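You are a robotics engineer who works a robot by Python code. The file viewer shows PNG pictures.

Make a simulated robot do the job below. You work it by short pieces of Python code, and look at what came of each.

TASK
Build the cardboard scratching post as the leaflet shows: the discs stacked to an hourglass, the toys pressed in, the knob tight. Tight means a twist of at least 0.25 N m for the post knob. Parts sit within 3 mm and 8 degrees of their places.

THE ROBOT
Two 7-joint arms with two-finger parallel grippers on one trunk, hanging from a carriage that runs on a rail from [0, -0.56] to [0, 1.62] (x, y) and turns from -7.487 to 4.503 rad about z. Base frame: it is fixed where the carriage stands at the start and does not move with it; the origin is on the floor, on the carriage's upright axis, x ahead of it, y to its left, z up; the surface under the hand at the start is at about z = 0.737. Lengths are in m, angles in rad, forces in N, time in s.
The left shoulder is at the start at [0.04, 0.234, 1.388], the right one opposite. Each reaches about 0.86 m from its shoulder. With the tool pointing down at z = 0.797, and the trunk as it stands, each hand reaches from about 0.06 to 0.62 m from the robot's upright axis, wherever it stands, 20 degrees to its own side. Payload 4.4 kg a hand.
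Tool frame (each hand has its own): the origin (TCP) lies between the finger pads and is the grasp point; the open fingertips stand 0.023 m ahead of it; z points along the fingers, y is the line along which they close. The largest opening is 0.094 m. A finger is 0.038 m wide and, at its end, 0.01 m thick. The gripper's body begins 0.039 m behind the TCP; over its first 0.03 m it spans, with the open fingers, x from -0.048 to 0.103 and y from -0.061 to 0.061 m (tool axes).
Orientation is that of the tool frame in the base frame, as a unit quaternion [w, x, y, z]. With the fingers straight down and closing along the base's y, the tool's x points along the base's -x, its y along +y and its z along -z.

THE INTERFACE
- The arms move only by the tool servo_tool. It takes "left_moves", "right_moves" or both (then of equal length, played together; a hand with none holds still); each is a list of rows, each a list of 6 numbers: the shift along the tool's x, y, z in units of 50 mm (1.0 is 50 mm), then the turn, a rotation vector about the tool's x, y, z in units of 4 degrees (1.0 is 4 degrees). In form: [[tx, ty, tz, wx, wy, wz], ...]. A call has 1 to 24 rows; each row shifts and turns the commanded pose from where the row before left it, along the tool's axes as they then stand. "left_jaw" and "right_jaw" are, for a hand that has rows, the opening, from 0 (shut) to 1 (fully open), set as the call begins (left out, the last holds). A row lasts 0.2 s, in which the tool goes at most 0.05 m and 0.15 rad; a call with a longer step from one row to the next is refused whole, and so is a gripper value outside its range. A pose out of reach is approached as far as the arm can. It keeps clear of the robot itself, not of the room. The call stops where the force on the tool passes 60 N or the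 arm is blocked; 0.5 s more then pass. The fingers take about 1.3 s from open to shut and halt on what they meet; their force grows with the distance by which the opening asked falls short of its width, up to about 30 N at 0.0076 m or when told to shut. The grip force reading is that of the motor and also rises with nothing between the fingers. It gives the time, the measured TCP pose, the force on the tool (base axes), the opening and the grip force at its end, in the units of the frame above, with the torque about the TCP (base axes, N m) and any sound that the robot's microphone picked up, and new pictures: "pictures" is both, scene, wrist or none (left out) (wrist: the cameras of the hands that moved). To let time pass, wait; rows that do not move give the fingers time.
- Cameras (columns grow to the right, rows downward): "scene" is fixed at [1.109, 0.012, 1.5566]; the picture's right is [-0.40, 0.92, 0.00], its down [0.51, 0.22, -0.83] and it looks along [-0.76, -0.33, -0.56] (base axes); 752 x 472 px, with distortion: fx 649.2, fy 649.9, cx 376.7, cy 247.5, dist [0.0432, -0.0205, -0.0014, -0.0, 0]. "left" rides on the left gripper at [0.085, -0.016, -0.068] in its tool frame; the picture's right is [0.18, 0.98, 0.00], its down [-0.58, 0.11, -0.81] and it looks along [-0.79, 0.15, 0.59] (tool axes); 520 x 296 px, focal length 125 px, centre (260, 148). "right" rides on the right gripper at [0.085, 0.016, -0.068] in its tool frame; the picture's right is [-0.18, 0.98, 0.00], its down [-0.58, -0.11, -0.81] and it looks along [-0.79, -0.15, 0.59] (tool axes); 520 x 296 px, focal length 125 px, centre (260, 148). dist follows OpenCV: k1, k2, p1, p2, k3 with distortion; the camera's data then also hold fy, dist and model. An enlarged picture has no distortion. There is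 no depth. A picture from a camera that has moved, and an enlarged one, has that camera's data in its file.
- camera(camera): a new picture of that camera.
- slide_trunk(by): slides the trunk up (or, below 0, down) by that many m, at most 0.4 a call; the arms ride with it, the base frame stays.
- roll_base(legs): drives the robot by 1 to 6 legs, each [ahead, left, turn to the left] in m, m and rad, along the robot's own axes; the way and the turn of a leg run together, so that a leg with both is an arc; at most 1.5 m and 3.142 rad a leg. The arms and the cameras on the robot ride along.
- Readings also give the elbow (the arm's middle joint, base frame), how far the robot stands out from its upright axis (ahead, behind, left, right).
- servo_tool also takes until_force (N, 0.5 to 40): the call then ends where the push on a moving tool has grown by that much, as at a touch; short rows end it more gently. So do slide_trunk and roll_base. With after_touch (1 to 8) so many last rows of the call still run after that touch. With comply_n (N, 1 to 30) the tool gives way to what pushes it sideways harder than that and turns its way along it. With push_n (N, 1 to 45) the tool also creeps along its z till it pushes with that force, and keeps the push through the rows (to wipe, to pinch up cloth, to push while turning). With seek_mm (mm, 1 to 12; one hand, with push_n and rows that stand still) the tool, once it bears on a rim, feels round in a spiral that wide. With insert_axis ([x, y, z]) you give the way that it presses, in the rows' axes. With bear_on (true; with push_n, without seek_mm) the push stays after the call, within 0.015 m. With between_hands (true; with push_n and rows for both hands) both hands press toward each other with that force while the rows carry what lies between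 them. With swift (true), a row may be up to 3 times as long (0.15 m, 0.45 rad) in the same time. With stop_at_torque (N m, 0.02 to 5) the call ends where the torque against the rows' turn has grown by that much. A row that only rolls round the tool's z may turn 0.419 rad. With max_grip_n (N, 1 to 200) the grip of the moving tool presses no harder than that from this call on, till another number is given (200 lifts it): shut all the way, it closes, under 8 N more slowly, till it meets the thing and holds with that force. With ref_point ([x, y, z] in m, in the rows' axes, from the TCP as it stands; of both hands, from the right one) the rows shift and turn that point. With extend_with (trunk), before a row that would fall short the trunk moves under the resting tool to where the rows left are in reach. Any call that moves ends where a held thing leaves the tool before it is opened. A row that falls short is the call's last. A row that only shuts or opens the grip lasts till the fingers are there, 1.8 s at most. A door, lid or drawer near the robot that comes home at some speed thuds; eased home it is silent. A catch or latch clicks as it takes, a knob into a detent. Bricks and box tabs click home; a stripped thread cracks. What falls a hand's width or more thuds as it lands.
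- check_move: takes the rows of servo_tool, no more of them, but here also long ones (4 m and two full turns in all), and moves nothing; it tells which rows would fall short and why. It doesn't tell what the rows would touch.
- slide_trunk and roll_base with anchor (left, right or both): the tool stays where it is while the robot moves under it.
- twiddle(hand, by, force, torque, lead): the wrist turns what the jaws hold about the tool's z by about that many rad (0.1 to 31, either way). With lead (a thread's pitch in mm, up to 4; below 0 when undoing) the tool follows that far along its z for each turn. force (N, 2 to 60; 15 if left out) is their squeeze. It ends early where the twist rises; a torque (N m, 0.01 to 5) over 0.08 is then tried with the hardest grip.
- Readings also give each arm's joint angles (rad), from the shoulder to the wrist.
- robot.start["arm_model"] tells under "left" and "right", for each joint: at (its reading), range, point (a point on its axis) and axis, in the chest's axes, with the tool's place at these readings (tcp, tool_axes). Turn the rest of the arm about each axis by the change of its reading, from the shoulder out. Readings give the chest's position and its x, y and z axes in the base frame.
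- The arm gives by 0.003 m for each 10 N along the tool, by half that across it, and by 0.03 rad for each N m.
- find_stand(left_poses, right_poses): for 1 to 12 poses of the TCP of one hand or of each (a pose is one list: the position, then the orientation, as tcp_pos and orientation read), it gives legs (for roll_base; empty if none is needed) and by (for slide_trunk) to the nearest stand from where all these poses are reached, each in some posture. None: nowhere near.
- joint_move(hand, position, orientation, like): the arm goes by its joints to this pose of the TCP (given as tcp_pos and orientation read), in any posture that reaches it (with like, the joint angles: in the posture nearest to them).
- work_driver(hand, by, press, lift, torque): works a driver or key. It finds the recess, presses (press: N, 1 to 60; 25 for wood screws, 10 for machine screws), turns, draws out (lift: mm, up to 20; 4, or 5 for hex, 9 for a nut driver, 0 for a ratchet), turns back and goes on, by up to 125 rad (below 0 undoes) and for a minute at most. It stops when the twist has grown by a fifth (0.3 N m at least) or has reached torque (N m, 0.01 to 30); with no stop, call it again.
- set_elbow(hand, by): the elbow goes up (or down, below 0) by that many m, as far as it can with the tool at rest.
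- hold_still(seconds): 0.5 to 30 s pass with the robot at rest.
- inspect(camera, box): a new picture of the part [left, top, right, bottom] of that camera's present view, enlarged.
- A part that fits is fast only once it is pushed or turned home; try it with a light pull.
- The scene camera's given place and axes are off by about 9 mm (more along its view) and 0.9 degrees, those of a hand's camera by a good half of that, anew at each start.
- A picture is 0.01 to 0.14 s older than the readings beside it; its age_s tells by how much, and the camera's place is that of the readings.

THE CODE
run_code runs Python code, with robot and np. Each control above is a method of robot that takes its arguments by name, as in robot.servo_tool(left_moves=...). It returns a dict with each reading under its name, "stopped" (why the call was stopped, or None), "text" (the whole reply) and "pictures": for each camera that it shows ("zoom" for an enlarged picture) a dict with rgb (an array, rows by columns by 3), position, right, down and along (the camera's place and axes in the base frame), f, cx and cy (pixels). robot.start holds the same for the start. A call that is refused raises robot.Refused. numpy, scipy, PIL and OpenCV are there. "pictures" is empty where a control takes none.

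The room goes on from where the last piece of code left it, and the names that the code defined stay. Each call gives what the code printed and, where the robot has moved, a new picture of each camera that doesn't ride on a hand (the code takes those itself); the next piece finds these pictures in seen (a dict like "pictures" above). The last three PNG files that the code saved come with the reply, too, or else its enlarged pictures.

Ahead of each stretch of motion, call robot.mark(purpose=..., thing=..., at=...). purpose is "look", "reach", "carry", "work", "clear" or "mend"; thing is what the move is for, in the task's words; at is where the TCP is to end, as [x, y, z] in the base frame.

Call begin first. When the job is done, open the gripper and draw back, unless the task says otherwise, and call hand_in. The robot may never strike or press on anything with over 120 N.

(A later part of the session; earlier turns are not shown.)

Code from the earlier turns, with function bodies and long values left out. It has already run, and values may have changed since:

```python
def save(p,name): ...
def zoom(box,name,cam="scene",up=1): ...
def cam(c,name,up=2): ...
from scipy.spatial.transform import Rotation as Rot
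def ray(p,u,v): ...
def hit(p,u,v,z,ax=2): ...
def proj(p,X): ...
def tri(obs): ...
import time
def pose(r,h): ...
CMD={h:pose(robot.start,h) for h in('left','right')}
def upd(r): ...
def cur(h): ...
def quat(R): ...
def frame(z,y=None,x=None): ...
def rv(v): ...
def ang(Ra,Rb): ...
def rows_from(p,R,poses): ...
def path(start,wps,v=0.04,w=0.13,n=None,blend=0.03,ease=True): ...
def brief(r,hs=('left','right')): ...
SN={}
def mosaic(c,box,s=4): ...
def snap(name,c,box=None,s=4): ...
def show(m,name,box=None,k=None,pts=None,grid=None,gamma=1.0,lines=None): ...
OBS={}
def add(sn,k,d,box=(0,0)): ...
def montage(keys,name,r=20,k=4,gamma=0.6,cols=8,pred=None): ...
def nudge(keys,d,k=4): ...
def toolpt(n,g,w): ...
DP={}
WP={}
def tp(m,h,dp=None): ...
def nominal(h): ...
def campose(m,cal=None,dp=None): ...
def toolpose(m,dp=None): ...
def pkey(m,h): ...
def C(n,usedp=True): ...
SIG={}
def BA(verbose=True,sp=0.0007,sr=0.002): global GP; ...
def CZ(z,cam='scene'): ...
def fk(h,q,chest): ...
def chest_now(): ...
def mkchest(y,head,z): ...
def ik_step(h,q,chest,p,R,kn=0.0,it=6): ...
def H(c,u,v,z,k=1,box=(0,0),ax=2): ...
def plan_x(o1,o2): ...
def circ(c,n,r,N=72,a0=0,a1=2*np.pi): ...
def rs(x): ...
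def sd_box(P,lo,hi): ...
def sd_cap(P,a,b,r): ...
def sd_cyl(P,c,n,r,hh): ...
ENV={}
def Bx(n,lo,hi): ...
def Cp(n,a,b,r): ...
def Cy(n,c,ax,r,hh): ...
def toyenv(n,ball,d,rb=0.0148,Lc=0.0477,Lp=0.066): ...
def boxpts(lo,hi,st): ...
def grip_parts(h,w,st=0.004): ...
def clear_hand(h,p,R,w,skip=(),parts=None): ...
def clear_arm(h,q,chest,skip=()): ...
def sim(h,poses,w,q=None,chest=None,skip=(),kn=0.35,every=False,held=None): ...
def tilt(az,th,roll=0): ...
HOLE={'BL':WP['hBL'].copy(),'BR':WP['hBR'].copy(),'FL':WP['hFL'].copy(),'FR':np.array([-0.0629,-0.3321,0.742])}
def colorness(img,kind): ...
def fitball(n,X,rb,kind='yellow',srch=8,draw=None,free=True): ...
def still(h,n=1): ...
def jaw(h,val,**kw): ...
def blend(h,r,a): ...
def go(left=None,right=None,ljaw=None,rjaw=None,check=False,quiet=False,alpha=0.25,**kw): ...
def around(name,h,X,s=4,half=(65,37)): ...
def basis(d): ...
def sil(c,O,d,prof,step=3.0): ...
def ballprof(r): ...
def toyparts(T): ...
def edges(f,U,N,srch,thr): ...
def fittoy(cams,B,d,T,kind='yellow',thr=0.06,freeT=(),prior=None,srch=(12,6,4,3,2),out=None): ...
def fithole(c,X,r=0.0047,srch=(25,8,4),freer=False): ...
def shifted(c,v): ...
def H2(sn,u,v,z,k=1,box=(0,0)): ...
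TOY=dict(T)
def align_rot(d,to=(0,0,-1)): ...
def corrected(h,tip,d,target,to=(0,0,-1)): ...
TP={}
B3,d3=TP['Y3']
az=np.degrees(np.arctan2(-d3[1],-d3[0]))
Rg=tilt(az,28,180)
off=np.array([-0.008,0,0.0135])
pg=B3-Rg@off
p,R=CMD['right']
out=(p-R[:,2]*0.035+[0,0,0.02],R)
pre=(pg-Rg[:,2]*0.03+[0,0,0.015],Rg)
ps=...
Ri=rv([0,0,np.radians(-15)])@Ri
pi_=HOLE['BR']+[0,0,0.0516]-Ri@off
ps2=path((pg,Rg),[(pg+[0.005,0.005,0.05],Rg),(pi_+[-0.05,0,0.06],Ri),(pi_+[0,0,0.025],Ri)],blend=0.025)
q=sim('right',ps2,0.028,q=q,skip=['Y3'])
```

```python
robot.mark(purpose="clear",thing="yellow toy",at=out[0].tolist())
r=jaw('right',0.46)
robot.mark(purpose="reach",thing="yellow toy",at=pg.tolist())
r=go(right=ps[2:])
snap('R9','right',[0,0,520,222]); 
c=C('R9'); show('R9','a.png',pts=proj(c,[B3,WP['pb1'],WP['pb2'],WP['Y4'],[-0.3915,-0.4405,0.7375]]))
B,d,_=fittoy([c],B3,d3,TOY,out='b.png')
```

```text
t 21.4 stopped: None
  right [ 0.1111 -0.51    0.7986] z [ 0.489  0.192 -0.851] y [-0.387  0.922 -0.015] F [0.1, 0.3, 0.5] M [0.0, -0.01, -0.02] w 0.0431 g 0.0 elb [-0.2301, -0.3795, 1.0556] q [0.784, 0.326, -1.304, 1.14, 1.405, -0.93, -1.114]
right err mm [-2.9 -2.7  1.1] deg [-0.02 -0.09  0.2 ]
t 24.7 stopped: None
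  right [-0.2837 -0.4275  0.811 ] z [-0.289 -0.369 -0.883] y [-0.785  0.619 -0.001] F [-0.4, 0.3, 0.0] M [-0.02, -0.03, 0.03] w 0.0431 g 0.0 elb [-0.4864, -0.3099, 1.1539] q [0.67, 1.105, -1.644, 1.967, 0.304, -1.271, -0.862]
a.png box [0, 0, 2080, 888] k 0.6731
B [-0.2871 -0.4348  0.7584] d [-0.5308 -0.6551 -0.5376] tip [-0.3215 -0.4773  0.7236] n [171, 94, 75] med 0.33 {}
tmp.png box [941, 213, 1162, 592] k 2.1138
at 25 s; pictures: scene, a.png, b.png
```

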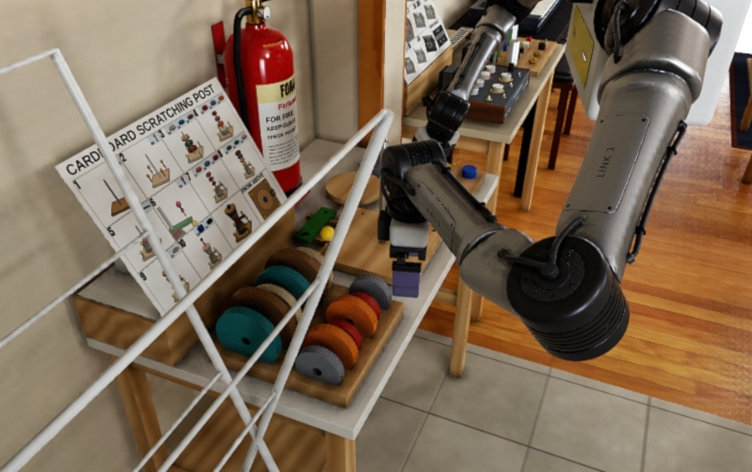

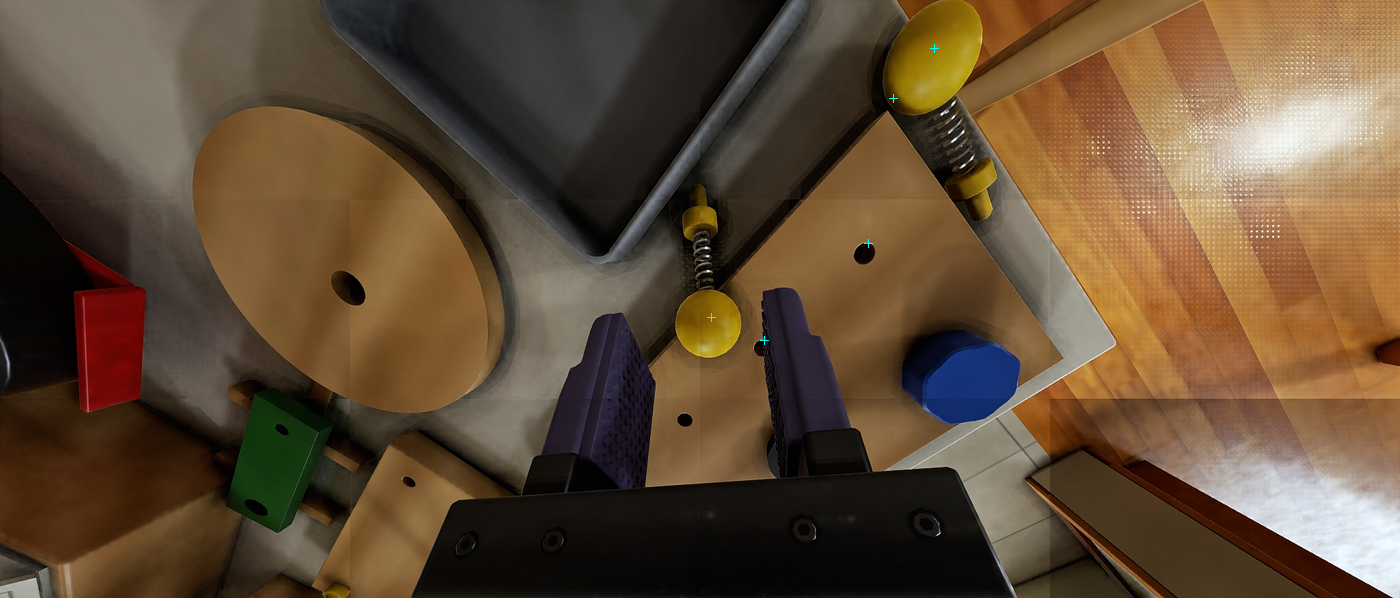

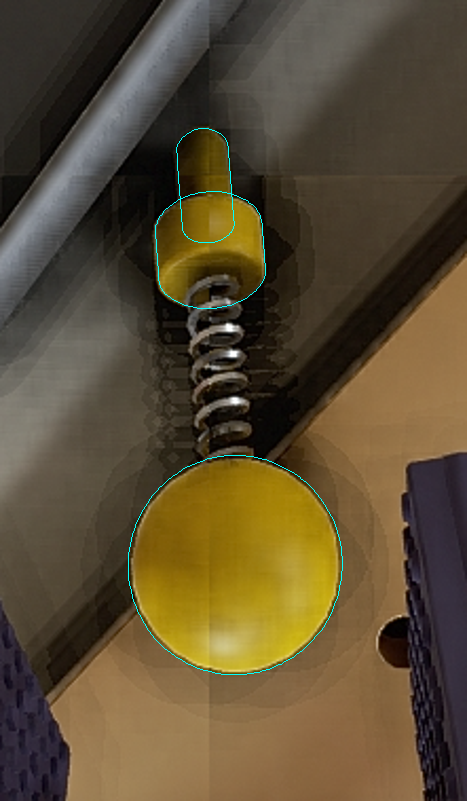

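```python
n0=len(OBS)
add('R9',0.6731,{'pb1':(864,253),'pb3':(685,420),'pbc1':(888,111),'plateh':(348,288),'gs':(282,429),'gb':(256,507),'hBR':(408,482),'pbc4':(1064,357),'tabc2':(1115,345)})
add('ZA',1.6,{'pbc4':(965,349),'tabc2':(1088,392)}); SIG.update(pbc4=1.5,tabc2=3)
add('R5',2,{'hBL':(478.5,131),'cBL':(197,294)}); add('L5',2,{'hBL':(586.5,203),'cBL':(714,297)}); add('S5',1.5,{'gs':(550,121),'gb':(365,320),'hBR':(878,134)})
keys=list(OBS)[n0:]; montage(keys,'a.png',r=30,k=3,cols=6,gamma=0.8)
for b in('Y3','Y4'):
    uv,_,_=fitball('R9',WP[b]+[0.002,0.002,0],0.0149,srch=14); OBS[('R9',b)]=uv
BA(verbose=False,sp=0.001)
def dps(): 
    for k,v in DP.items(): print(k[0],np.array(k[1:]),np.degrees(v[:3]).round(2),(v[3:]*1000).round(1))
dps()
for n in ['hBR','hBL','hFL','hFR','Y2','Y3','Y4','pink','pb1','pb2','pb4','pbc1','pbc2','pbc4','tabc2','gs','gb','plateh']: print(n,WP[n])
```

```text
R9 ball uv [1052.2  481.6] r at that range 15.45 mm inl 62 centre for rb [-0.287  -0.4348  0.7583]
R9 ball uv [1382.2   92.8] r at that range 15.06 mm inl 72 centre for rb [-0.4075 -0.4392  0.7334]
scene deg [ 0.98 -0.58 -0.3 ] mm [ 5.1  9.  -6.3] sd [0.09 0.06 0.07] [2.  1.4 2.1]
left deg [-0.15 -0.4  -0.24] mm [ 6.5  0.3 -4.1] sd [0.07 0.13 0.11] [0.5 0.2 0.5]
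right deg [ 0.32 -0.19  0.07] mm [-2.2 -1.6  6.1] sd [0.07 0.12 0.09] [0.5 0.2 0.5]
grip [ 26.3  21.6  39.4 -47.7  25.3  47.2 -38.7  18.4   0.9  23.5]
n 141 median 0.34 big: []
left [ 0.4454 -0.0506  1.0096] [ 0.04 -0.   -0.  ] [ 0.1 -0.2 -0.1]
right [ 0.358  -0.2798  1.1101] [0.04 0.01 0.01] [ 0.   0.4 -0.2]
right [ 0.3141 -0.4259  0.9809] [ 0.01 -0.01 -0.  ] [ 0.1  0.3 -0.3]
left [0.3298 0.2707 1.0411] [0.01 0.03 0.  ] [-0.   0.1 -0. ]
right [-0.1693 -0.4222  1.1099] [-0.05 -0.11 -0.01] [ 0.9 -0.7  0.3]
left [ 0.3512 -0.2437  1.0407] [-0.05 -0.04 -0.02] [-0.1 -0.3  0.4]
right [-0.2564 -0.3667  0.8609] [ 0.04 -0.05 -0.03] [ 1.   0.9 -1.2]
right [-0.2837 -0.4275  0.811 ] [-0.04 -0.    0.  ] [-1.6 -0.8 -0.5]
right [ 0.1104 -0.512   0.8265] [-0.  0.  0.] [-0.1 -0.  -0.3]
left [ 0.3517 -0.2424  0.9596] [ 0.01  0.01 -0.03] [-0.3  0.2 -0. ]
hBR [-0.0623 -0.5082  0.7421]
hBL [ 0.1135 -0.508   0.7425]
hFL [ 0.1136 -0.3319  0.7424]
hFR [-0.0622 -0.332   0.742 ]
Y2 [-0.1235 -0.4269  0.7326]
Y3 [-0.2879 -0.435   0.7526]
Y4 [-0.4095 -0.4401  0.7323]
pink [-0.0975 -0.3544  0.7372]
pb1 [-0.3549 -0.4054  0.7375]
pb2 [-0.2947 -0.4053  0.7378]
pb4 [-0.1746 -0.4054  0.7378]
pbc1 [-0.3895 -0.4399  0.7376]
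pbc2 [-0.1392 -0.44    0.7371]
pbc4 [-0.3901 -0.3009  0.7372]
tabc2 [-0.4182 -0.2712  0.7164]
gs [-0.0366 -0.5904  0.7397]
gb [ 0.0655 -0.5903  0.7399]
plateh [-0.1724 -0.5784  0.7442]
at 25 s; pictures: a.png
```

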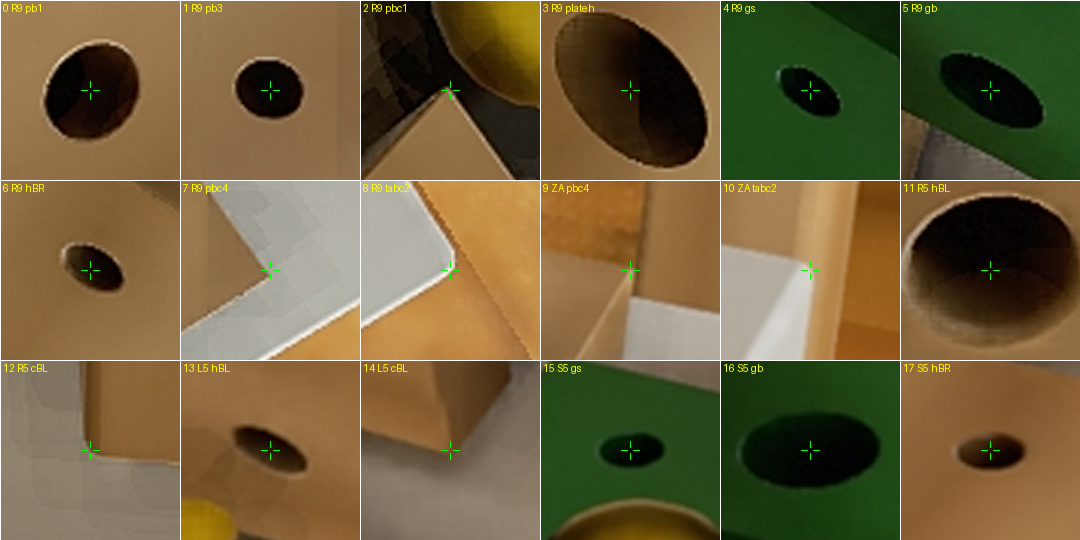

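```python
def localize(sn):
    m=SN[sn]; h=m['cam']; p,R=toolpose(m,DP.get(pkey(m,h))); print('localize',h,'moved CMD by',((p-CMD[h][0])*1000).round(1),np.degrees(Rot.from_matrix(R@CMD[h][1].T).as_rotvec()).round(2)); CMD[h]=(p,R)
localize('R9')
Bx('pboard',[-0.390,-0.440,0.717],[-0.139,-0.30,0.7375]); Bx('table',[-0.419,-0.80,0.69],[0.498,-0.271,0.717]); Bx('tray',[-0.398,-0.616,0.717],[-0.268,-0.484,0.75])
Bx('base',[-0.0843,-0.530,0.717],[0.1356,-0.310,0.7422])
for n in('BL','BR','FL','FR'): HOLE[n]=WP['h'+n].copy()
B3,d3,_=fittoy([C(s) for s in('R2','R3','ZA','R9')],WP['Y3'],d3,TOY,srch=(6,4,3,2)); toyenv('Y3',B3,d3,Lp=0.0648)
Rg=tilt(51.5,28,180); pg=B3-Rg@off+[0,0,0.0004]; print([(round(a*1000,1),b,c) for a,b,c in clear_hand('right',pg,Rg,0.043)[:4]])
r=go(right=path(CMD['right'],[(pg+[0,0,0.010],Rg)],v=0.025,ease=False)+[(pg+[0,0,0.003],Rg),(pg,Rg)],until_force=6,alpha=0.1)
if not r['stopped']: r=jaw('right',0.0)
snap('R10','right',[195,40,325,188]); show('R10','a.png')
```

```text
localize right moved CMD by [-0.9 -2.3 -0.3] [ 0.08 -0.14  0.41]
B [-0.2878 -0.4345  0.7526] d [-0.5446 -0.6827 -0.4872] tip [-0.3231 -0.4788  0.7211] n [138, 104, 97, 120, 89, 60, 81, 81, 50, 166, 105, 78] med 0.57 {}
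[(2.0, 'f+', 'pboard'), (4.3, 'f-', 'pboard'), (6.7, 'f+', 'Y3'), (6.7, 'f-', 'Y3')]
right err mm [0.  0.7 0.3] deg [-0.24  0.42 -0.16]
t 26.8 stopped: None
  right [-0.2882 -0.4344  0.769 ] z [-0.3   -0.37  -0.879] y [-0.781  0.625  0.003] F [0.0, -0.5, 0.0] M [0.02, -0.02, 0.0] w 0.0431 g 0.1 elb [-0.4737, -0.3109, 1.1298] q [0.628, 1.037, -1.649, 1.822, 0.274, -1.201, -0.845]
t 27.7 stopped: None
  right [-0.2882 -0.4343  0.7689] z [-0.3   -0.373 -0.878] y [-0.781  0.625  0.002] F [-0.2, 0.1, 0.8] M [0.0, 0.02, 0.0] w 0.0279 g 29.3 elb [-0.4737, -0.3109, 1.1298] q [0.628, 1.037, -1.649, 1.822, 0.274, -1.201, -0.843]
a.png box [0, 0, 520, 592] k 1.6892
at 28 s; pictures: scene, a.png
```

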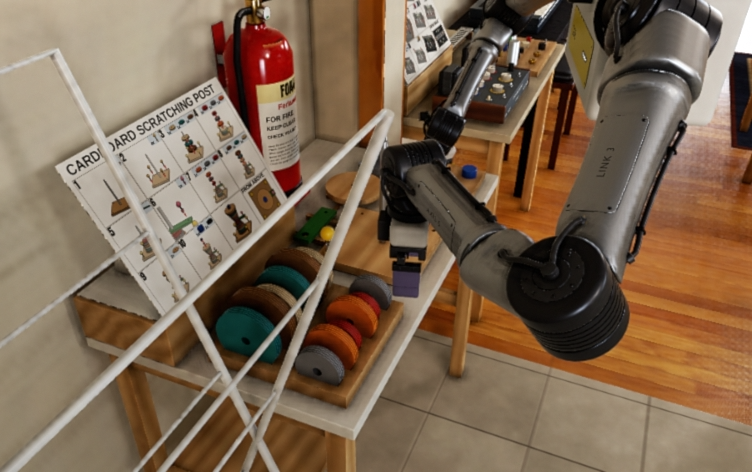

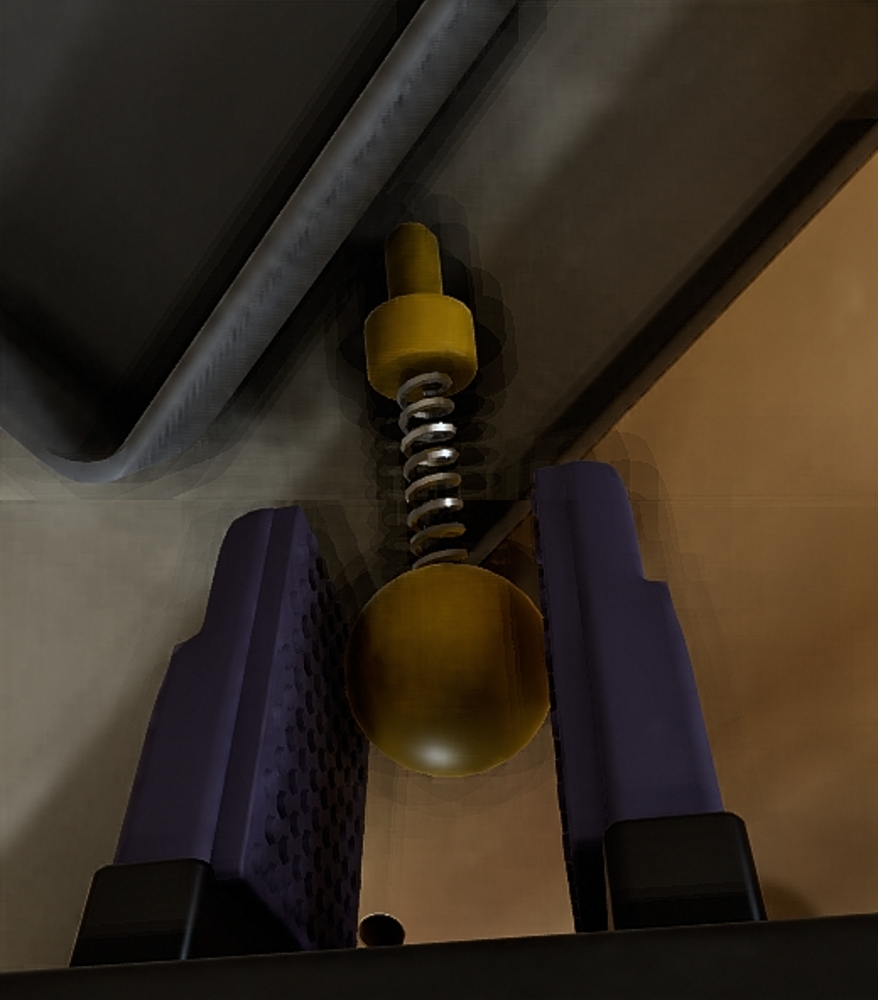

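```python
ENV.pop('Y3')
pg,Rg=CMD['right']; off=Rg.T@(B3-pg); dT=Rg.T@d3
def toypts(off,dT,T=None):
    T=T or TOY; return np.vstack([circ(off+dT*s,dT,r,12) for pr in toyparts(T) for s,r in pr])
Ri=rv([0,0,np.radians(-15)])@align_rot(d3)@Rg; pi_=HOLE['BR']+[0,0,TOY['s1']]-Ri@off
ps2=path((pg,Rg),[(pg+[0.005,0.006,0.055],Rg),(pi_+[-0.05,0,0.06],Ri),(pi_+[0,0,0.021],Ri)],blend=0.025)
ps2=[(pg+[0.001,0.001,0.008],Rg)]+ps2
sim('right',ps2,0.028,held=toypts(off,dT))
robot.mark(purpose="carry",thing="yellow toy",at=pi_.tolist())
r=go(right=ps2)
hn='BR'
around('R11','right',HOLE[hn]+[0,0,0.035],6,(43,49)); around('L11','left',HOLE[hn]+[0,0,0.03],6,(43,24)); around('S11','scene',HOLE[hn]+[0,0,0.04],6,(62,38))
for s,f in(('R11','a.png'),('L11','b.png'),('S11','c.png')): show(s,f,k=1.6 if s!='S11' else 1.5,pts=proj(C(s),[HOLE[hn]]),gamma=0.8)
```

```text
right 14 rows; ikerr 0.0000 maxdq 0.16 lim 0.54 q [ 0.7   0.69 -1.17  1.34  1.58 -1.15 -1.54] elb [-0.365 -0.361  1.082] [(4.2, 'held', 'tray', 0), (7.6, 'held', 'base', 13), (8.3, 'held', 'pboard', 0), (9.3, 'held', 'table', 0), (10.0, 'f-', 'pboard', 0), (10.0, 'f+', 'pboard', 0), (20.4, 'f-', 'tray', 0)]
right err mm [-1.1  0.1 -0.6] deg [-0.18  0.23 -0.07]
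t 31.0 stopped: None
  right [-0.0751 -0.5166  0.8213] z [ 0.433  0.318 -0.843] y [-0.593  0.805 -0.001] F [0.3, -0.7, 0.2] M [0.02, 0.01, -0.01] w 0.0279 g 30.7 elb [-0.3669, -0.3801, 1.1008] q [0.798, 0.719, -1.351, 1.351, 1.686, -1.052, -1.538]
a.png box [0, 0, 520, 587] k 1.6
b.png box [0, 0, 520, 296] k 1.6
c.png box [0, 0, 760, 472] k 1.5
at 31 s; pictures: scene, a.png, b.png, c.png
```

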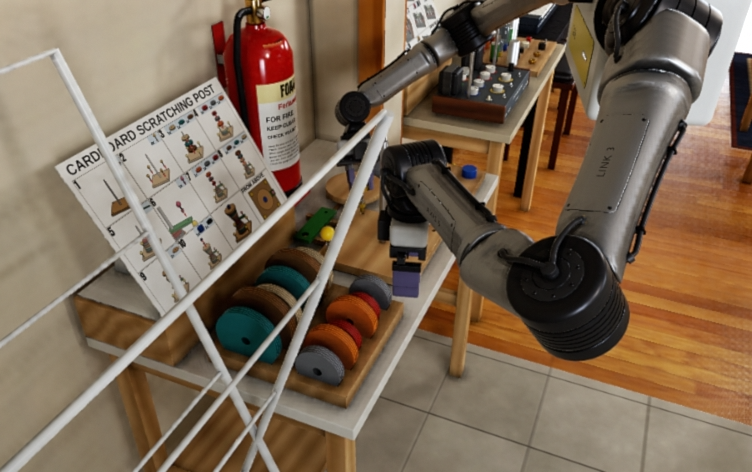

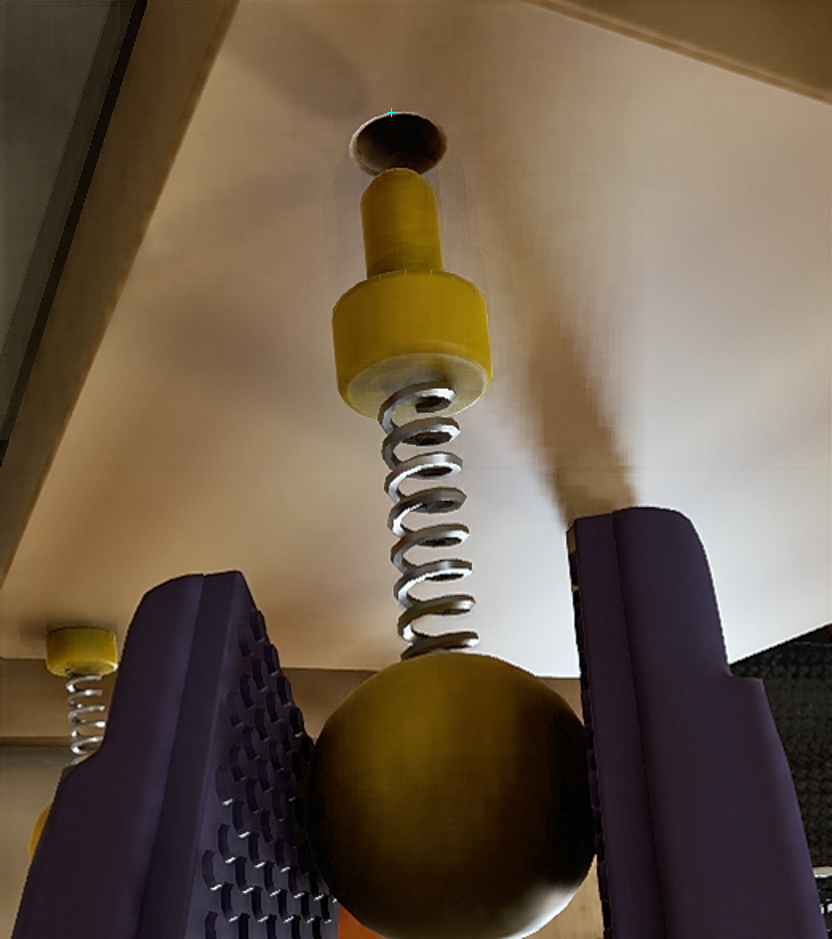

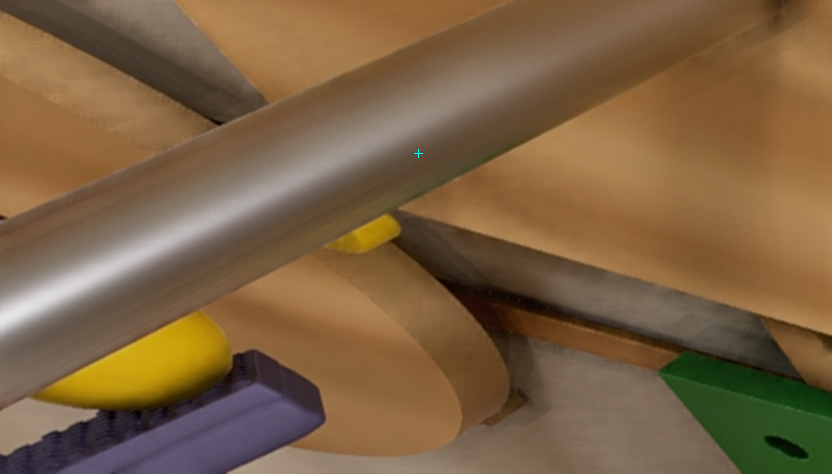

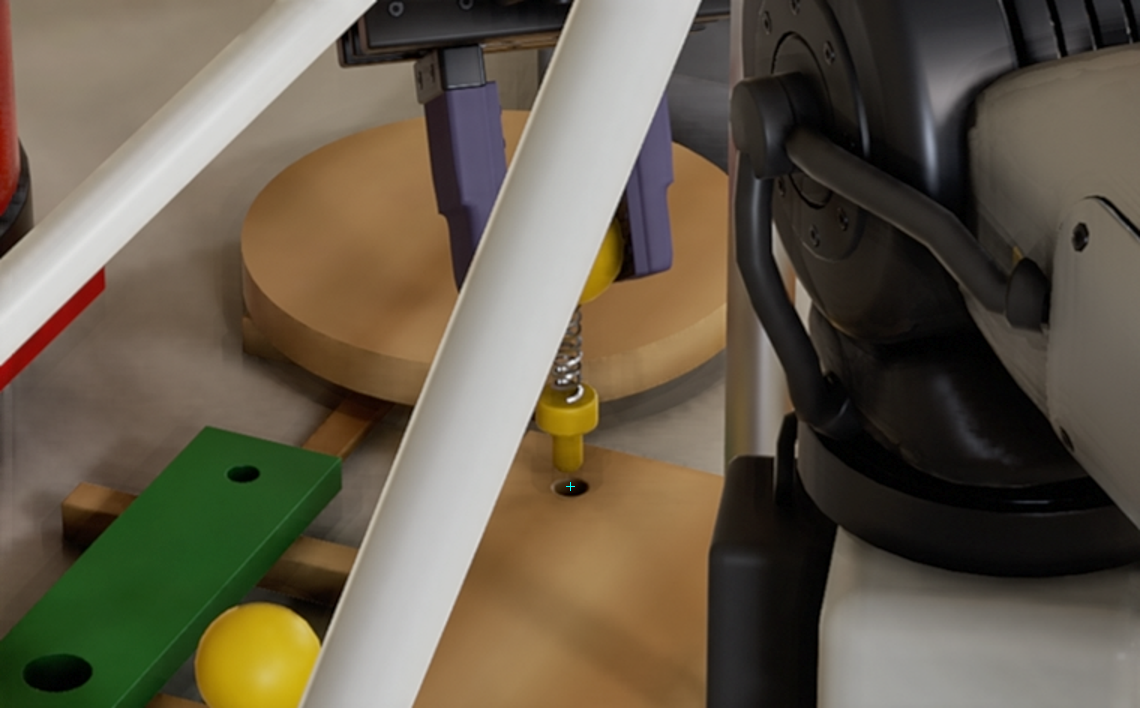

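```python
def onray(c,u,v,X):
    """camera shifted across its ray so that X shows at (u,v)"""
    o,d=ray(c,u,v); return shifted(c,(X-o)-d*((X-o)@d))
add('R11',1.6,{'hBR':(398.5,144.5)}); add('S11',1.5,{'hBR':(569.5,487.5)})
cR=onray(C('R11'),*OBS[('R11','hBR')],HOLE[hn]); cS=onray(C('S11'),*OBS[('S11','hBR')],HOLE[hn]); print(cR['position']-C('R11')['position'])
B,d,_=fittoy([cR,cS],HOLE[hn]+[0,0,0.007+TOY['sp']],[0,0,-1],TOY,out='a.png')
tip=B+d*TOY['sp']; print((tip-HOLE[hn])*1000)
B_,d_,_=fittoy([cR],B,d,TOY); print('own camera only',(B_+d_*TOY['sp']-HOLE[hn])*1000)
```

```text
[-0.0013 -0.0012 -0.0023]
B [-0.0647 -0.5105  0.8125] d [ 0.0257  0.0199 -0.9995] tip [-0.063  -0.5092  0.7477] n [94, 96, 93, 27, 80, 81] med 0.46 {}
tmp.png box [127, 47, 440, 587] k 1.4817
tmp.png box [277, 64, 475, 374] k 2.5746
[-0.652  -0.9924  5.6419]
B [-0.0642 -0.5102  0.8124] d [ 0.0213  0.017  -0.9996] tip [-0.0629 -0.5091  0.7476] n [91, 97, 93] med 0.26 {}
own camera only [-0.5048 -0.9187  5.4919]
at 31 s; pictures: a.png
```

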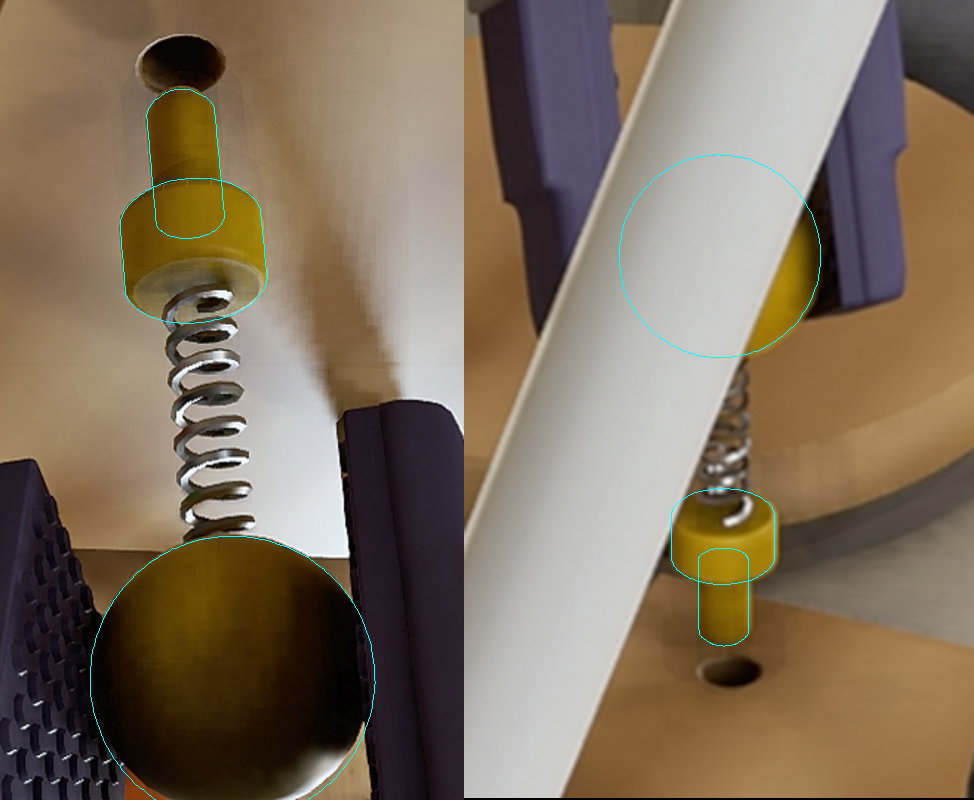

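```python
def press_toy(h,tip,d,hole,Lp=0.0132,F=20,thing="yellow toy"):
    p0,R=corrected(h,tip,d,hole+[0,0,0.002])
    robot.mark(purpose="work",thing=thing,at=(p0-[0,0,Lp+0.002]).tolist())
    zs=[0,0.002,0.005,0.009,Lp,Lp+0.003,Lp+0.006,Lp+0.008,Lp+0.010,Lp+0.012]
    r=go(**{h:[(p0-[0,0,z],R) for z in zs]},until_force=F)
    print('sank',(p0-cur(h)[0])*1000); return r
def pull(h,F=3):
    p,R=CMD[h]; r=go(**{h:[(p+[0,0,z],R) for z in(0.001,0.002,0.003,0.004)]},until_force=F); print('rose',(cur(h)[0]-p)*1000); return r
r=press_toy('right',tip,d,HOLE[hn])
if 'snap' in r['text']: r=pull('right')
around('R12','right',HOLE[hn]+[0,0,0.025],6,(43,49)); around('S12','scene',HOLE[hn]+[0,0,0.04],6,(62,38))
show('R12','a.png',k=1.4,gamma=0.8); show('S12','b.png',k=1.3,gamma=0.8)
```

```text
right err mm [-1.9 -1.2  9.9] deg [0.04 0.03 0.03]
t 33.4 stopped: stopped in row 10 (right hand): the force on the tool changed by as much as was asked; the commanded pose now lies on the row's line, as far along as the tool got
  right [-0.0736 -0.5154  0.8032] z [ 0.413  0.305 -0.858] y [-0.595  0.804 -0.001] F [-2.0, -0.4, 1.1] M [-0.07, -0.01, -0.02] w 0.0279 g 30.0 elb [-0.3598, -0.3769, 1.0976] q [0.794, 0.695, -1.381, 1.316, 1.66, -1.021, -1.539]
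['heard: snap', "stopped in row 10 (right hand): the force on the tool changed by as much as was asked; the commanded pose now lies on the row's line, as far along as the tool got"]
sank [ 1.9198  1.1903 15.3167]
right err mm [ 0.   0.1 -4. ] deg [-0.14  0.07 -0.02]
t 34.5 stopped: stopped in row 3 (right hand): the force on the tool changed by as much as was asked; the commanded pose now lies on the row's line, as far along as the tool got
  right [-0.0736 -0.5153  0.8032] z [ 0.412  0.302 -0.86 ] y [-0.594  0.804 -0.002] F [-3.3, -0.2, -0.3] M [-0.09, 0.02, 0.02] w 0.0279 g 30.1 elb [-0.3598, -0.3769, 1.0976] q [0.792, 0.695, -1.381, 1.316, 1.66, -1.021, -1.538]
["stopped in row 3 (right hand): the force on the tool changed by as much as was asked; the commanded pose now lies on the row's line, as far along as the tool got"]
rose [0.  0.1 0. ]
a.png box [0, 0, 520, 587] k 1.4
b.png box [0, 0, 760, 472] k 1.3
at 34 s; pictures: scene, a.png, b.png
```

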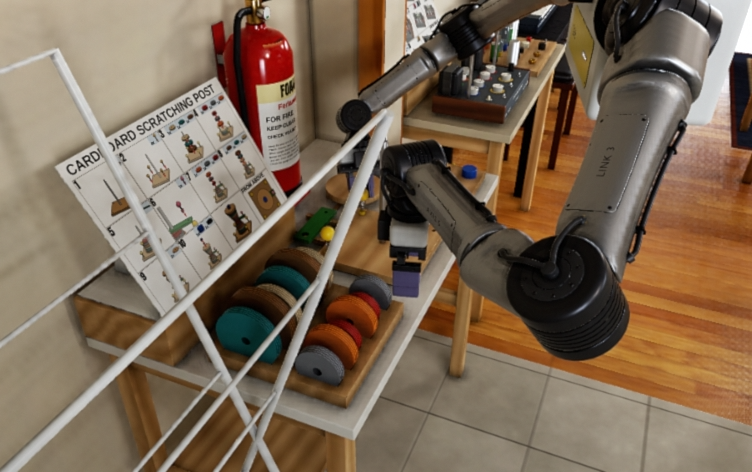

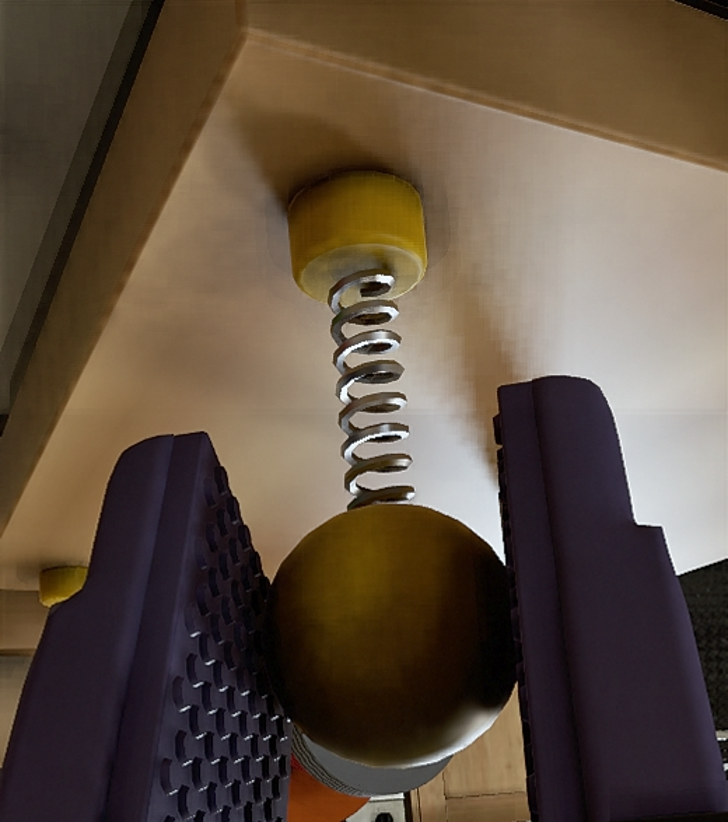

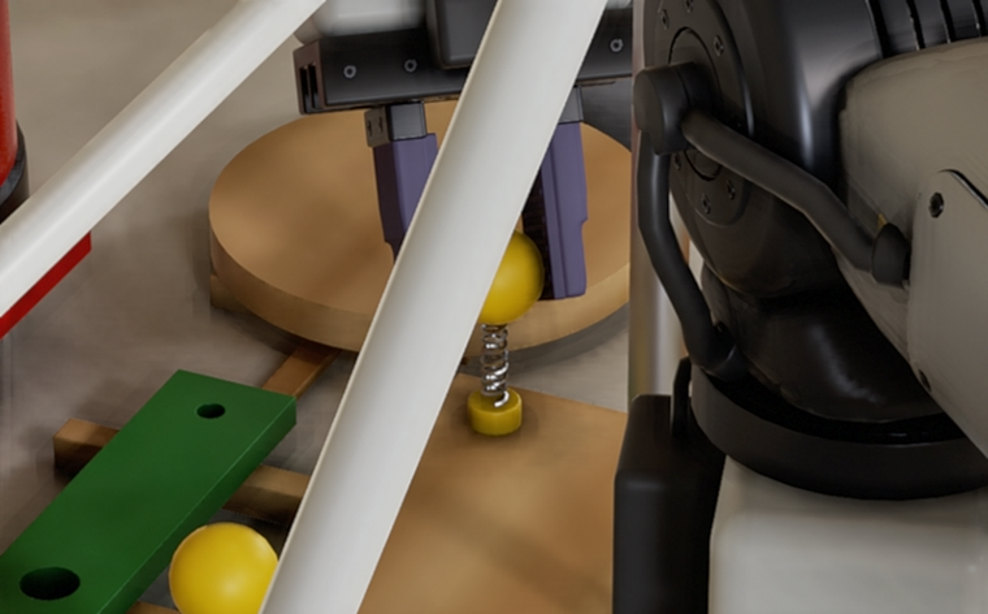

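```python
toyenv('TBL',HOLE['BL']+[0,0,0.0516],[0,0,-1]); toyenv('TBR',HOLE['BR']+[0,0,0.0516],[0,0,-1])
TP['Y2']=(WP['Y2'].copy(),np.array([-0.073,0.987,-0.143])); 
B4,d4,_=fittoy([C(s) for s in('R2','ZA','R9')],WP['Y4'],[0.13,0.98,-0.14],TOY,srch=(6,4,3,2)); TP['Y4']=(B4,d4)
toyenv('Y2',*TP['Y2'],Lp=0.0648); toyenv('Y4',B4,d4,Lp=0.0648)
DPK=np.array([-0.96,0.06,-0.27]); toyenv('pink',WP['pink'],DPK,0.013,0.027,0.043)
from scipy.optimize import minimize
def gsearch(B,d,rb,skip,amax=75,amin=0,camside=1,N=1500,gap=0.0025,seed=0,top=4,maxskew=35,own=None):
    """grasp on a ball: returns poses with the best of pad margin and clearance. alpha: angle of tool z to the pin direction"""
    rng=np.random.default_rng(seed); parts=grip_parts('right',2*rb+2*gap,0.005); P=np.vstack(list(parts.values())); d=np.array(d)/np.linalg.norm(d)
    names=[n for n in ENV if n not in skip and ENV[n](np.array([B]))[0]<0.16]
    h0=np.cross(d,[0,0,1.]); h0/=np.linalg.norm(h0)
    def mk(x):
        al,ro,sk,xb,zb=x; y=rv(d*np.radians(ro))@h0; z=rv(y*np.radians(al))@d
        if z[2]>(rv(-y*np.radians(al))@d)[2]: z=rv(-y*np.radians(al))@d
        xx=d-z*(d@z); R=frame(z,x=camside*xx)@rv([0,0,np.radians(sk)]); return B-R@[xb,0,zb],R
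    def ev(x):
        p,R=mk(x); Q=P@R.T+p; c=min(ENV[n](Q).min() for n in names)
        if own is not None: c=min(c,own(Q).min()+0.0005)
        return c,min(0.023-x[4],0.019-abs(x[3]))
    lo=np.array([amin,-50,-maxskew,-0.016,0.0]); hi=np.array([amax,50,maxskew,0.016,0.021])
    def sc(x):
        x=np.clip(x,lo,hi); c,m=ev(x); return -(min(c-0.0015,0.002)*2+min(m,0.010)+3*min(c-0.0015,0)-1e-5*(abs(x[1])+abs(x[2])+x[0]))
    X=lo+rng.random((N,5))*(hi-lo); X[:,4]=0.01+0.01*rng.random(N); s=np.array([sc(x) for x in X]); out=[]
    for i in np.argsort(s)[:top]:
        f=minimize(lambda u:sc(u*(hi-lo)),X[i]/(hi-lo),method='Nelder-Mead',options=dict(maxfev=300)); x=np.clip(f.x*(hi-lo),lo,hi); c,m=ev(x); p,R=mk(x)
        print('alpha %.0f roll %.0f skew %.0f xb %.1f zb %.1f  clear %.1f margin %.1f'%(x[0],x[1],x[2],x[3]*1e3,x[4]*1e3,c*1e3,m*1e3),'z',R[:,2].round(2),'x',R[:,0].round(2),[(round(a*1000,1),b,e) for a,b,e in clear_hand('right',p,R,0,skip,parts)[:3]]); out.append((f.fun,x,p,R))
    return sorted(out,key=lambda a:a[0])
t=time.time()
print('Y2 as it lies'); g=gsearch(*TP['Y2'],0.0149,['Y2'],amax=90,amin=30,N=600,top=2,maxskew=60,own=ENV['Y2'])
for sh in([0,-0.03,0],[0,-0.04,0],[-0.008,-0.05,0]):
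    print('Y2 moved',sh); g=gsearch(TP['Y2'][0]+sh,TP['Y2'][1],0.0149,['Y2'],amax=65,amin=30,N=400,top=2,maxskew=15)
print('Y4'); g4=gsearch(B4,d4,0.0149,['Y4'],amax=90,amin=40,N=600,top=3,maxskew=45,own=ENV['Y4'])
print(time.time()-t)
```

```text
B [-0.41   -0.44    0.7317] d [ 0.1398  0.9805 -0.1383] tip [-0.4009 -0.3765  0.7227] n [145, 53, 0, 105, 33, 0, 208, 106, 81] med 0.47 {}
Y2 as it lies
alpha 79 roll -33 skew -57 xb 16.0 zb 19.8  clear 3.1 margin 3.0 z [ 0.53  0.11 -0.84] x [-0.79  0.42 -0.44] [(3.1, 'f-', 'pboard'), (3.1, 'f-', 'table'), (9.8, 'f+', 'base')]
alpha 72 roll 38 skew -45 xb -14.1 zb 21.0  clear 1.7 margin 2.0 z [-0.6   0.15 -0.79] x [-0.48  0.72  0.5 ] [(1.7, 'f-', 'pboard'), (1.7, 'f+', 'base'), (1.8, 'f+', 'table')]
Y2 moved [0, -0.03, 0]
alpha 65 roll 4 skew -15 xb 0.3 zb 16.7  clear 3.5 margin 6.3 z [-0.08  0.28 -0.96] x [-0.3   0.91  0.29] [(3.5, 'f-', 'table'), (3.5, 'f-', 'pboard'), (3.5, 'body', 'TBR')]
alpha 56 roll 9 skew -15 xb -16.0 zb 21.0  clear 3.5 margin 2.0 z [-0.16  0.43 -0.89] x [-0.24  0.86  0.45] [(3.5, 'body', 'TBR'), (4.5, 'f-', 'pboard'), (7.8, 'f+', 'base')]
Y2 moved [0, -0.04, 0]
alpha 40 roll -13 skew 15 xb -11.4 zb 15.4  clear 3.5 margin 7.6 z [ 0.1   0.68 -0.73] x [0.03 0.73 0.68] [(3.5, 'f-', 'table'), (3.5, 'body', 'TBR'), (4.6, 'f-', 'pboard')]
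alpha 65 roll -7 skew -7 xb -2.7 zb 19.4  clear 3.5 margin 3.6 z [ 0.09  0.3  -0.95] x [-0.24  0.93  0.27] [(3.5, 'f-', 'table'), (3.5, 'body', 'TBR'), (7.6, 'f+', 'base')]
Y2 moved [-0.008, -0.05, 0]
alpha 65 roll -2 skew -0 xb -9.9 zb 13.9  clear 3.5 margin 9.1 z [ 0.    0.29 -0.96] x [-0.09  0.95  0.29] [(3.5, 'f-', 'table'), (3.5, 'body', 'TBR'), (4.9, 'f+', 'table')]
alpha 37 roll -5 skew 8 xb -11.1 zb 15.1  clear 3.5 margin 7.9 z [ 0.    0.7  -0.71] x [0.01 0.71 0.7 ] [(3.5, 'box', 'plate'), (4.3, 'f+', 'table'), (4.6, 'f-', 'table')]
Y4
alpha 81 roll -5 skew 35 xb 8.3 zb 12.1  clear 3.2 margin 10.7 z [ 0.08  0.01 -1.  ] x [0.67 0.74 0.06] [(3.2, 'f+', 'table'), (3.2, 'f-', 'table'), (3.7, 'f+', 'pboard')]
alpha 79 roll -4 skew 34 xb 8.3 zb 13.0  clear 3.1 margin 10.0 z [ 0.07  0.04 -1.  ] x [0.66 0.75 0.08] [(3.1, 'f+', 'pboard'), (3.1, 'f+', 'table'), (4.6, 'f-', 'table')]
alpha 80 roll -10 skew 37 xb 8.3 zb 13.1  clear 3.1 margin 9.9 z [ 0.18  0.02 -0.98] x [0.67 0.72 0.14] [(3.1, 'f-', 'table'), (3.1, 'f+', 'table'), (4.1, 'f+', 'pboard')]
19.674498081207275
at 34 s; pictures: none, as the robot has not moved
```

```python
B2,d2=TP['Y2']
for Bn,yaw in(([-0.141,-0.478,0.7321],-22),([-0.145,-0.481,0.7321],-27)):
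    dn=rv([0,0,np.radians(yaw)])@d2; toyenv('tmp',Bn,dn,Lp=0.0648); f=ENV.pop('tmp'); Q=toypts(np.array(Bn),dn)
    print(Bn,dn,{n:round(float(ENV[n](Q).min())*1000,1) for n in('pboard','plate','base')})
    az=np.degrees(np.arctan2(-dn[1],-dn[0]))
    for th in(20,25,30,35):
        Rg=tilt(az,th,180); s,c_=np.sin(np.radians(th)),np.cos(np.radians(th)); m=0.0128/(s+c_); off=np.array([-0.019+m,0,0.023-m]); pg=Bn-Rg@off
        print('  ',th,'margin',round(m*1000,1),'alpha',np.degrees(np.arccos(Rg[:,2]@dn)).round(0),[(round(a*1000,1),b,c) for a,b,c in clear_hand('right',pg,Rg,0.038,['Y2'])[:6]])
print('Y4 low alpha'); g4b=gsearch(B4,d4,0.0149,['Y4'],amax=66,amin=40,N=600,top=3,maxskew=45,own=ENV['Y4'])
print('Y4 cam up'); g4c=gsearch(B4,d4,0.0149,['Y4'],amax=90,amin=40,N=600,top=2,maxskew=45,own=ENV['Y4'],camside=-1)
toyenv('TFR',HOLE['FR']+[0,0,0.0516],[0,0,-1])
print('pink with FR in'); gp=gsearch(WP['pink'],DPK,0.013,['pink','Y2'],amax=95,amin=30,N=600,top=3,maxskew=35,own=ENV['pink'])
print('pink with FR in, cam up'); gp2=gsearch(WP['pink'],DPK,0.013,['pink','Y2'],amax=95,amin=30,N=600,top=3,maxskew=35,own=ENV['pink'],camside=-1)
ENV.pop('TFR')
```

```text
[-0.141, -0.478, 0.7321] [ 0.3021  0.9425 -0.143 ] {'pboard': 4.0, 'plate': 19.2, 'base': 33.8}
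   20 margin 10.0 alpha 62.0 [(0.8, 'f-', 'pboard'), (2.3, 'f+', 'table'), (2.3, 'f-', 'table'), (19.6, 'f+', 'base'), (20.2, 'f-', 'plate'), (20.3, 'f+', 'plate')]
   25 margin 9.6 alpha 57.0 [(0.8, 'f-', 'pboard'), (2.3, 'f+', 'table'), (2.3, 'f-', 'table'), (18.4, 'f-', 'plate'), (18.6, 'f+', 'plate'), (20.0, 'f+', 'base')]
   30 margin 9.4 alpha 52.0 [(1.3, 'f-', 'pboard'), (2.3, 'f+', 'table'), (2.3, 'f-', 'table'), (16.5, 'f-', 'plate'), (16.7, 'f+', 'plate'), (17.2, 'box', 'plate')]
   35 margin 9.2 alpha 47.0 [(2.3, 'f+', 'table'), (2.3, 'f-', 'table'), (4.0, 'f-', 'pboard'), (12.1, 'box', 'plate'), (14.2, 'f-', 'plate'), (14.3, 'f+', 'plate')]
[-0.145, -0.481, 0.7321] [ 0.383   0.9126 -0.143 ] {'pboard': 3.8, 'plate': 15.1, 'base': 32.8}
   20 margin 10.0 alpha 62.0 [(2.3, 'f+', 'table'), (2.3, 'f-', 'table'), (2.4, 'f-', 'pboard'), (14.2, 'f+', 'plate'), (18.9, 'f-', 'plate'), (22.4, 'f+', 'base')]
   25 margin 9.6 alpha 57.0 [(2.3, 'f+', 'table'), (2.3, 'f-', 'table'), (2.3, 'f-', 'pboard'), (12.7, 'f+', 'plate'), (17.4, 'f-', 'plate'), (22.0, 'box', 'plate')]
   30 margin 9.4 alpha 52.0 [(2.3, 'f+', 'table'), (2.3, 'f-', 'table'), (2.7, 'f-', 'pboard'), (11.0, 'f+', 'plate'), (15.5, 'f-', 'plate'), (17.2, 'box', 'plate')]
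   35 margin 9.2 alpha 47.0 [(2.3, 'f+', 'table'), (2.3, 'f-', 'table'), (4.8, 'f-', 'pboard'), (8.9, 'f+', 'plate'), (12.1, 'box', 'plate'), (13.4, 'f-', 'plate')]
Y4 low alpha
alpha 42 roll -44 skew 34 xb -2.2 zb 17.9  clear 3.1 margin 5.1 z [ 0.56  0.6  -0.58] x [0.07 0.66 0.75] [(3.1, 'f+', 'pboard'), (3.1, 'f-', 'table'), (4.7, 'f+', 'tray')]
alpha 66 roll -36 skew 8 xb 5.9 zb 19.2  clear 3.2 margin 3.8 z [ 0.57  0.23 -0.79] x [0.01 0.96 0.29] [(3.2, 'f-', 'table'), (3.2, 'f+', 'pboard'), (11.7, 'f+', 'tray')]
alpha 52 roll -42 skew 45 xb -11.7 zb 17.3  clear 3.1 margin 5.7 z [ 0.6   0.45 -0.66] x [0.32 0.62 0.71] [(3.1, 'f-', 'table'), (3.1, 'f+', 'pboard'), (9.8, 'f+', 'table')]
Y4 cam up
alpha 80 roll -16 skew 37 xb -10.2 zb 14.2  clear 3.2 margin 8.8 z [ 0.27  0.01 -0.96] x [-0.65 -0.74 -0.19] [(3.2, 'f+', 'table'), (4.2, 'f-', 'table'), (5.2, 'f-', 'pboard')]
alpha 90 roll 6 skew 35 xb -8.8 zb 13.0  clear 3.1 margin 10.0 z [-0.12 -0.12 -0.99] x [-0.68 -0.71  0.17] [(3.1, 'f+', 'table'), (3.1, 'f-', 'table'), (4.1, 'f-', 'pboard')]
pink with FR in
alpha 73 roll -20 skew 5 xb -9.9 zb 13.9  clear 3.0 margin 9.1 z [-0.02  0.33 -0.95] x [-1.    0.04  0.03] [(3.0, 'f+', 'base'), (3.0, 'body', 'TFR'), (3.0, 'f-', 'table')]
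alpha 90 roll 3 skew -8 xb -11.7 zb 15.9  clear 3.0 margin 7.1 z [ 0.27 -0.07 -0.96] x [-0.96 -0.07 -0.26] [(3.0, 'f+', 'table'), (3.0, 'box', 'TFR'), (3.0, 'f-', 'base')]
alpha 46 roll -49 skew 35 xb -14.7 zb 18.4  clear 3.0 margin 4.3 z [-0.5   0.57 -0.64] x [-0.79  0.    0.62] [(3.0, 'f+', 'base'), (3.0, 'f-', 'base'), (3.0, 'f-', 'table')]
pink with FR in, cam up
alpha 74 roll 0 skew -3 xb 9.0 zb 11.8  clear 3.1 margin 10.0 z [-0.   -0.01 -1.  ] x [ 1. -0. -0.] [(3.1, 'f-', 'base'), (3.3, 'f+', 'base'), (3.7, 'body', 'TFR')]
alpha 74 roll -5 skew 0 xb 9.9 zb 13.5  clear 3.0 margin 9.1 z [-0.    0.09 -1.  ] x [ 1.   -0.04 -0.01] [(3.0, 'f-', 'base'), (3.0, 'body', 'TFR'), (4.8, 'f+', 'base')]
alpha 74 roll -10 skew -2 xb 9.5 zb 13.5  clear 3.0 margin 9.5 z [ 0.    0.17 -0.99] x [1.   0.03 0.01] [(3.0, 'f+', 'base'), (4.1, 'f-', 'base'), (4.9, 'body', 'TFR')]
at 34 s; pictures: none, as the robot has not moved
```

```python
p,R=CMD['right']
az2=np.degrees(np.arctan2(d2[1],d2[0])); Rp=tilt(az2,0); pp=np.array([B2[0],B2[1],0.7615])
out=(p-R[:,2]*0.03+[0,0,0.02],R); pre=(pp+[0,0,0.028],Rp)
ps=path((p,R),[out,(pp+[-0.02,-0.04,0.085],tilt(150,12)),(pp+[0,0,0.05],tilt(105,2)),pre],blend=0.02)
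q=sim('right',ps,0.038); sim('right',[(pp,Rp)],0.036,q=q)
robot.mark(purpose="clear",thing="yellow toy",at=out[0].tolist())
r=jaw('right',0.42)
robot.mark(purpose="reach",thing="yellow toy",at=pp.tolist())
r=go(right=ps)
snap('R13','right',[0,0,520,222]); 
c=C('R13'); show('R13','a.png',pts=proj(c,[B2,WP['pb2'],WP['pb4'],WP['pbc2'],WP['pink'],WP['plateh'],WP['gs'],WP['hFR']]))
```

```text
right 20 rows; ikerr 0.0000 maxdq 0.18 lim 0.63 q [ 0.39  0.75 -1.06  1.78  0.71 -1.35  1.11] elb [-0.405 -0.289  1.045] [(8.2, 'f-', 'TBR', 0), (9.7, 'f+', 'TBR', 0), (24.1, 'f+', 'Y2', 19), (24.1, 'f-', 'Y2', 19), (25.9, 'f+', 'base', 19), (29.0, 'f-', 'pboard', 19), (44.0, 'f+', 'pboard', 19)]
right 1 rows; ikerr 0.0000 maxdq 0.08 lim 0.71 q [ 0.38  0.72 -1.07  1.69  0.69 -1.29  1.08] elb [-0.396 -0.285  1.036] [(1.0, 'f-', 'pboard', 0), (4.2, 'f+', 'Y2', 0), (4.2, 'f-', 'Y2', 0), (9.9, 'f+', 'base', 0), (21.5, 'f+', 'table', 0), (21.5, 'f-', 'table', 0), (32.1, 'f+', 'pboard', 0)]
t 35.5 stopped: None
  right [-0.0712 -0.5137  0.804 ] z [ 0.413  0.305 -0.858] y [-0.595  0.804 -0.001] F [-0.2, 0.3, -0.3] M [0.01, 0.02, 0.01] w 0.0391 g 0.0 elb [-0.359, -0.3773, 1.0973] q [0.794, 0.693, -1.381, 1.318, 1.658, -1.021, -1.536]
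right err mm [ 3.9  1.4 -0.1] deg [ 0.14  0.49 -0.26]
t 39.9 stopped: None
  right [-0.1196 -0.4255  0.7894] z [-0.009  0.003 -1.   ] y [ 0.998  0.069 -0.008] F [-0.1, -0.1, 0.5] M [-0.01, -0.01, 0.03] w 0.0391 g 0.0 elb [-0.4079, -0.311, 1.0653] q [0.511, 0.78, -1.234, 1.784, 0.763, -1.297, 1.203]
a.png box [0, 0, 2080, 888] k 0.6731
at 40 s; pictures: scene, a.png
```

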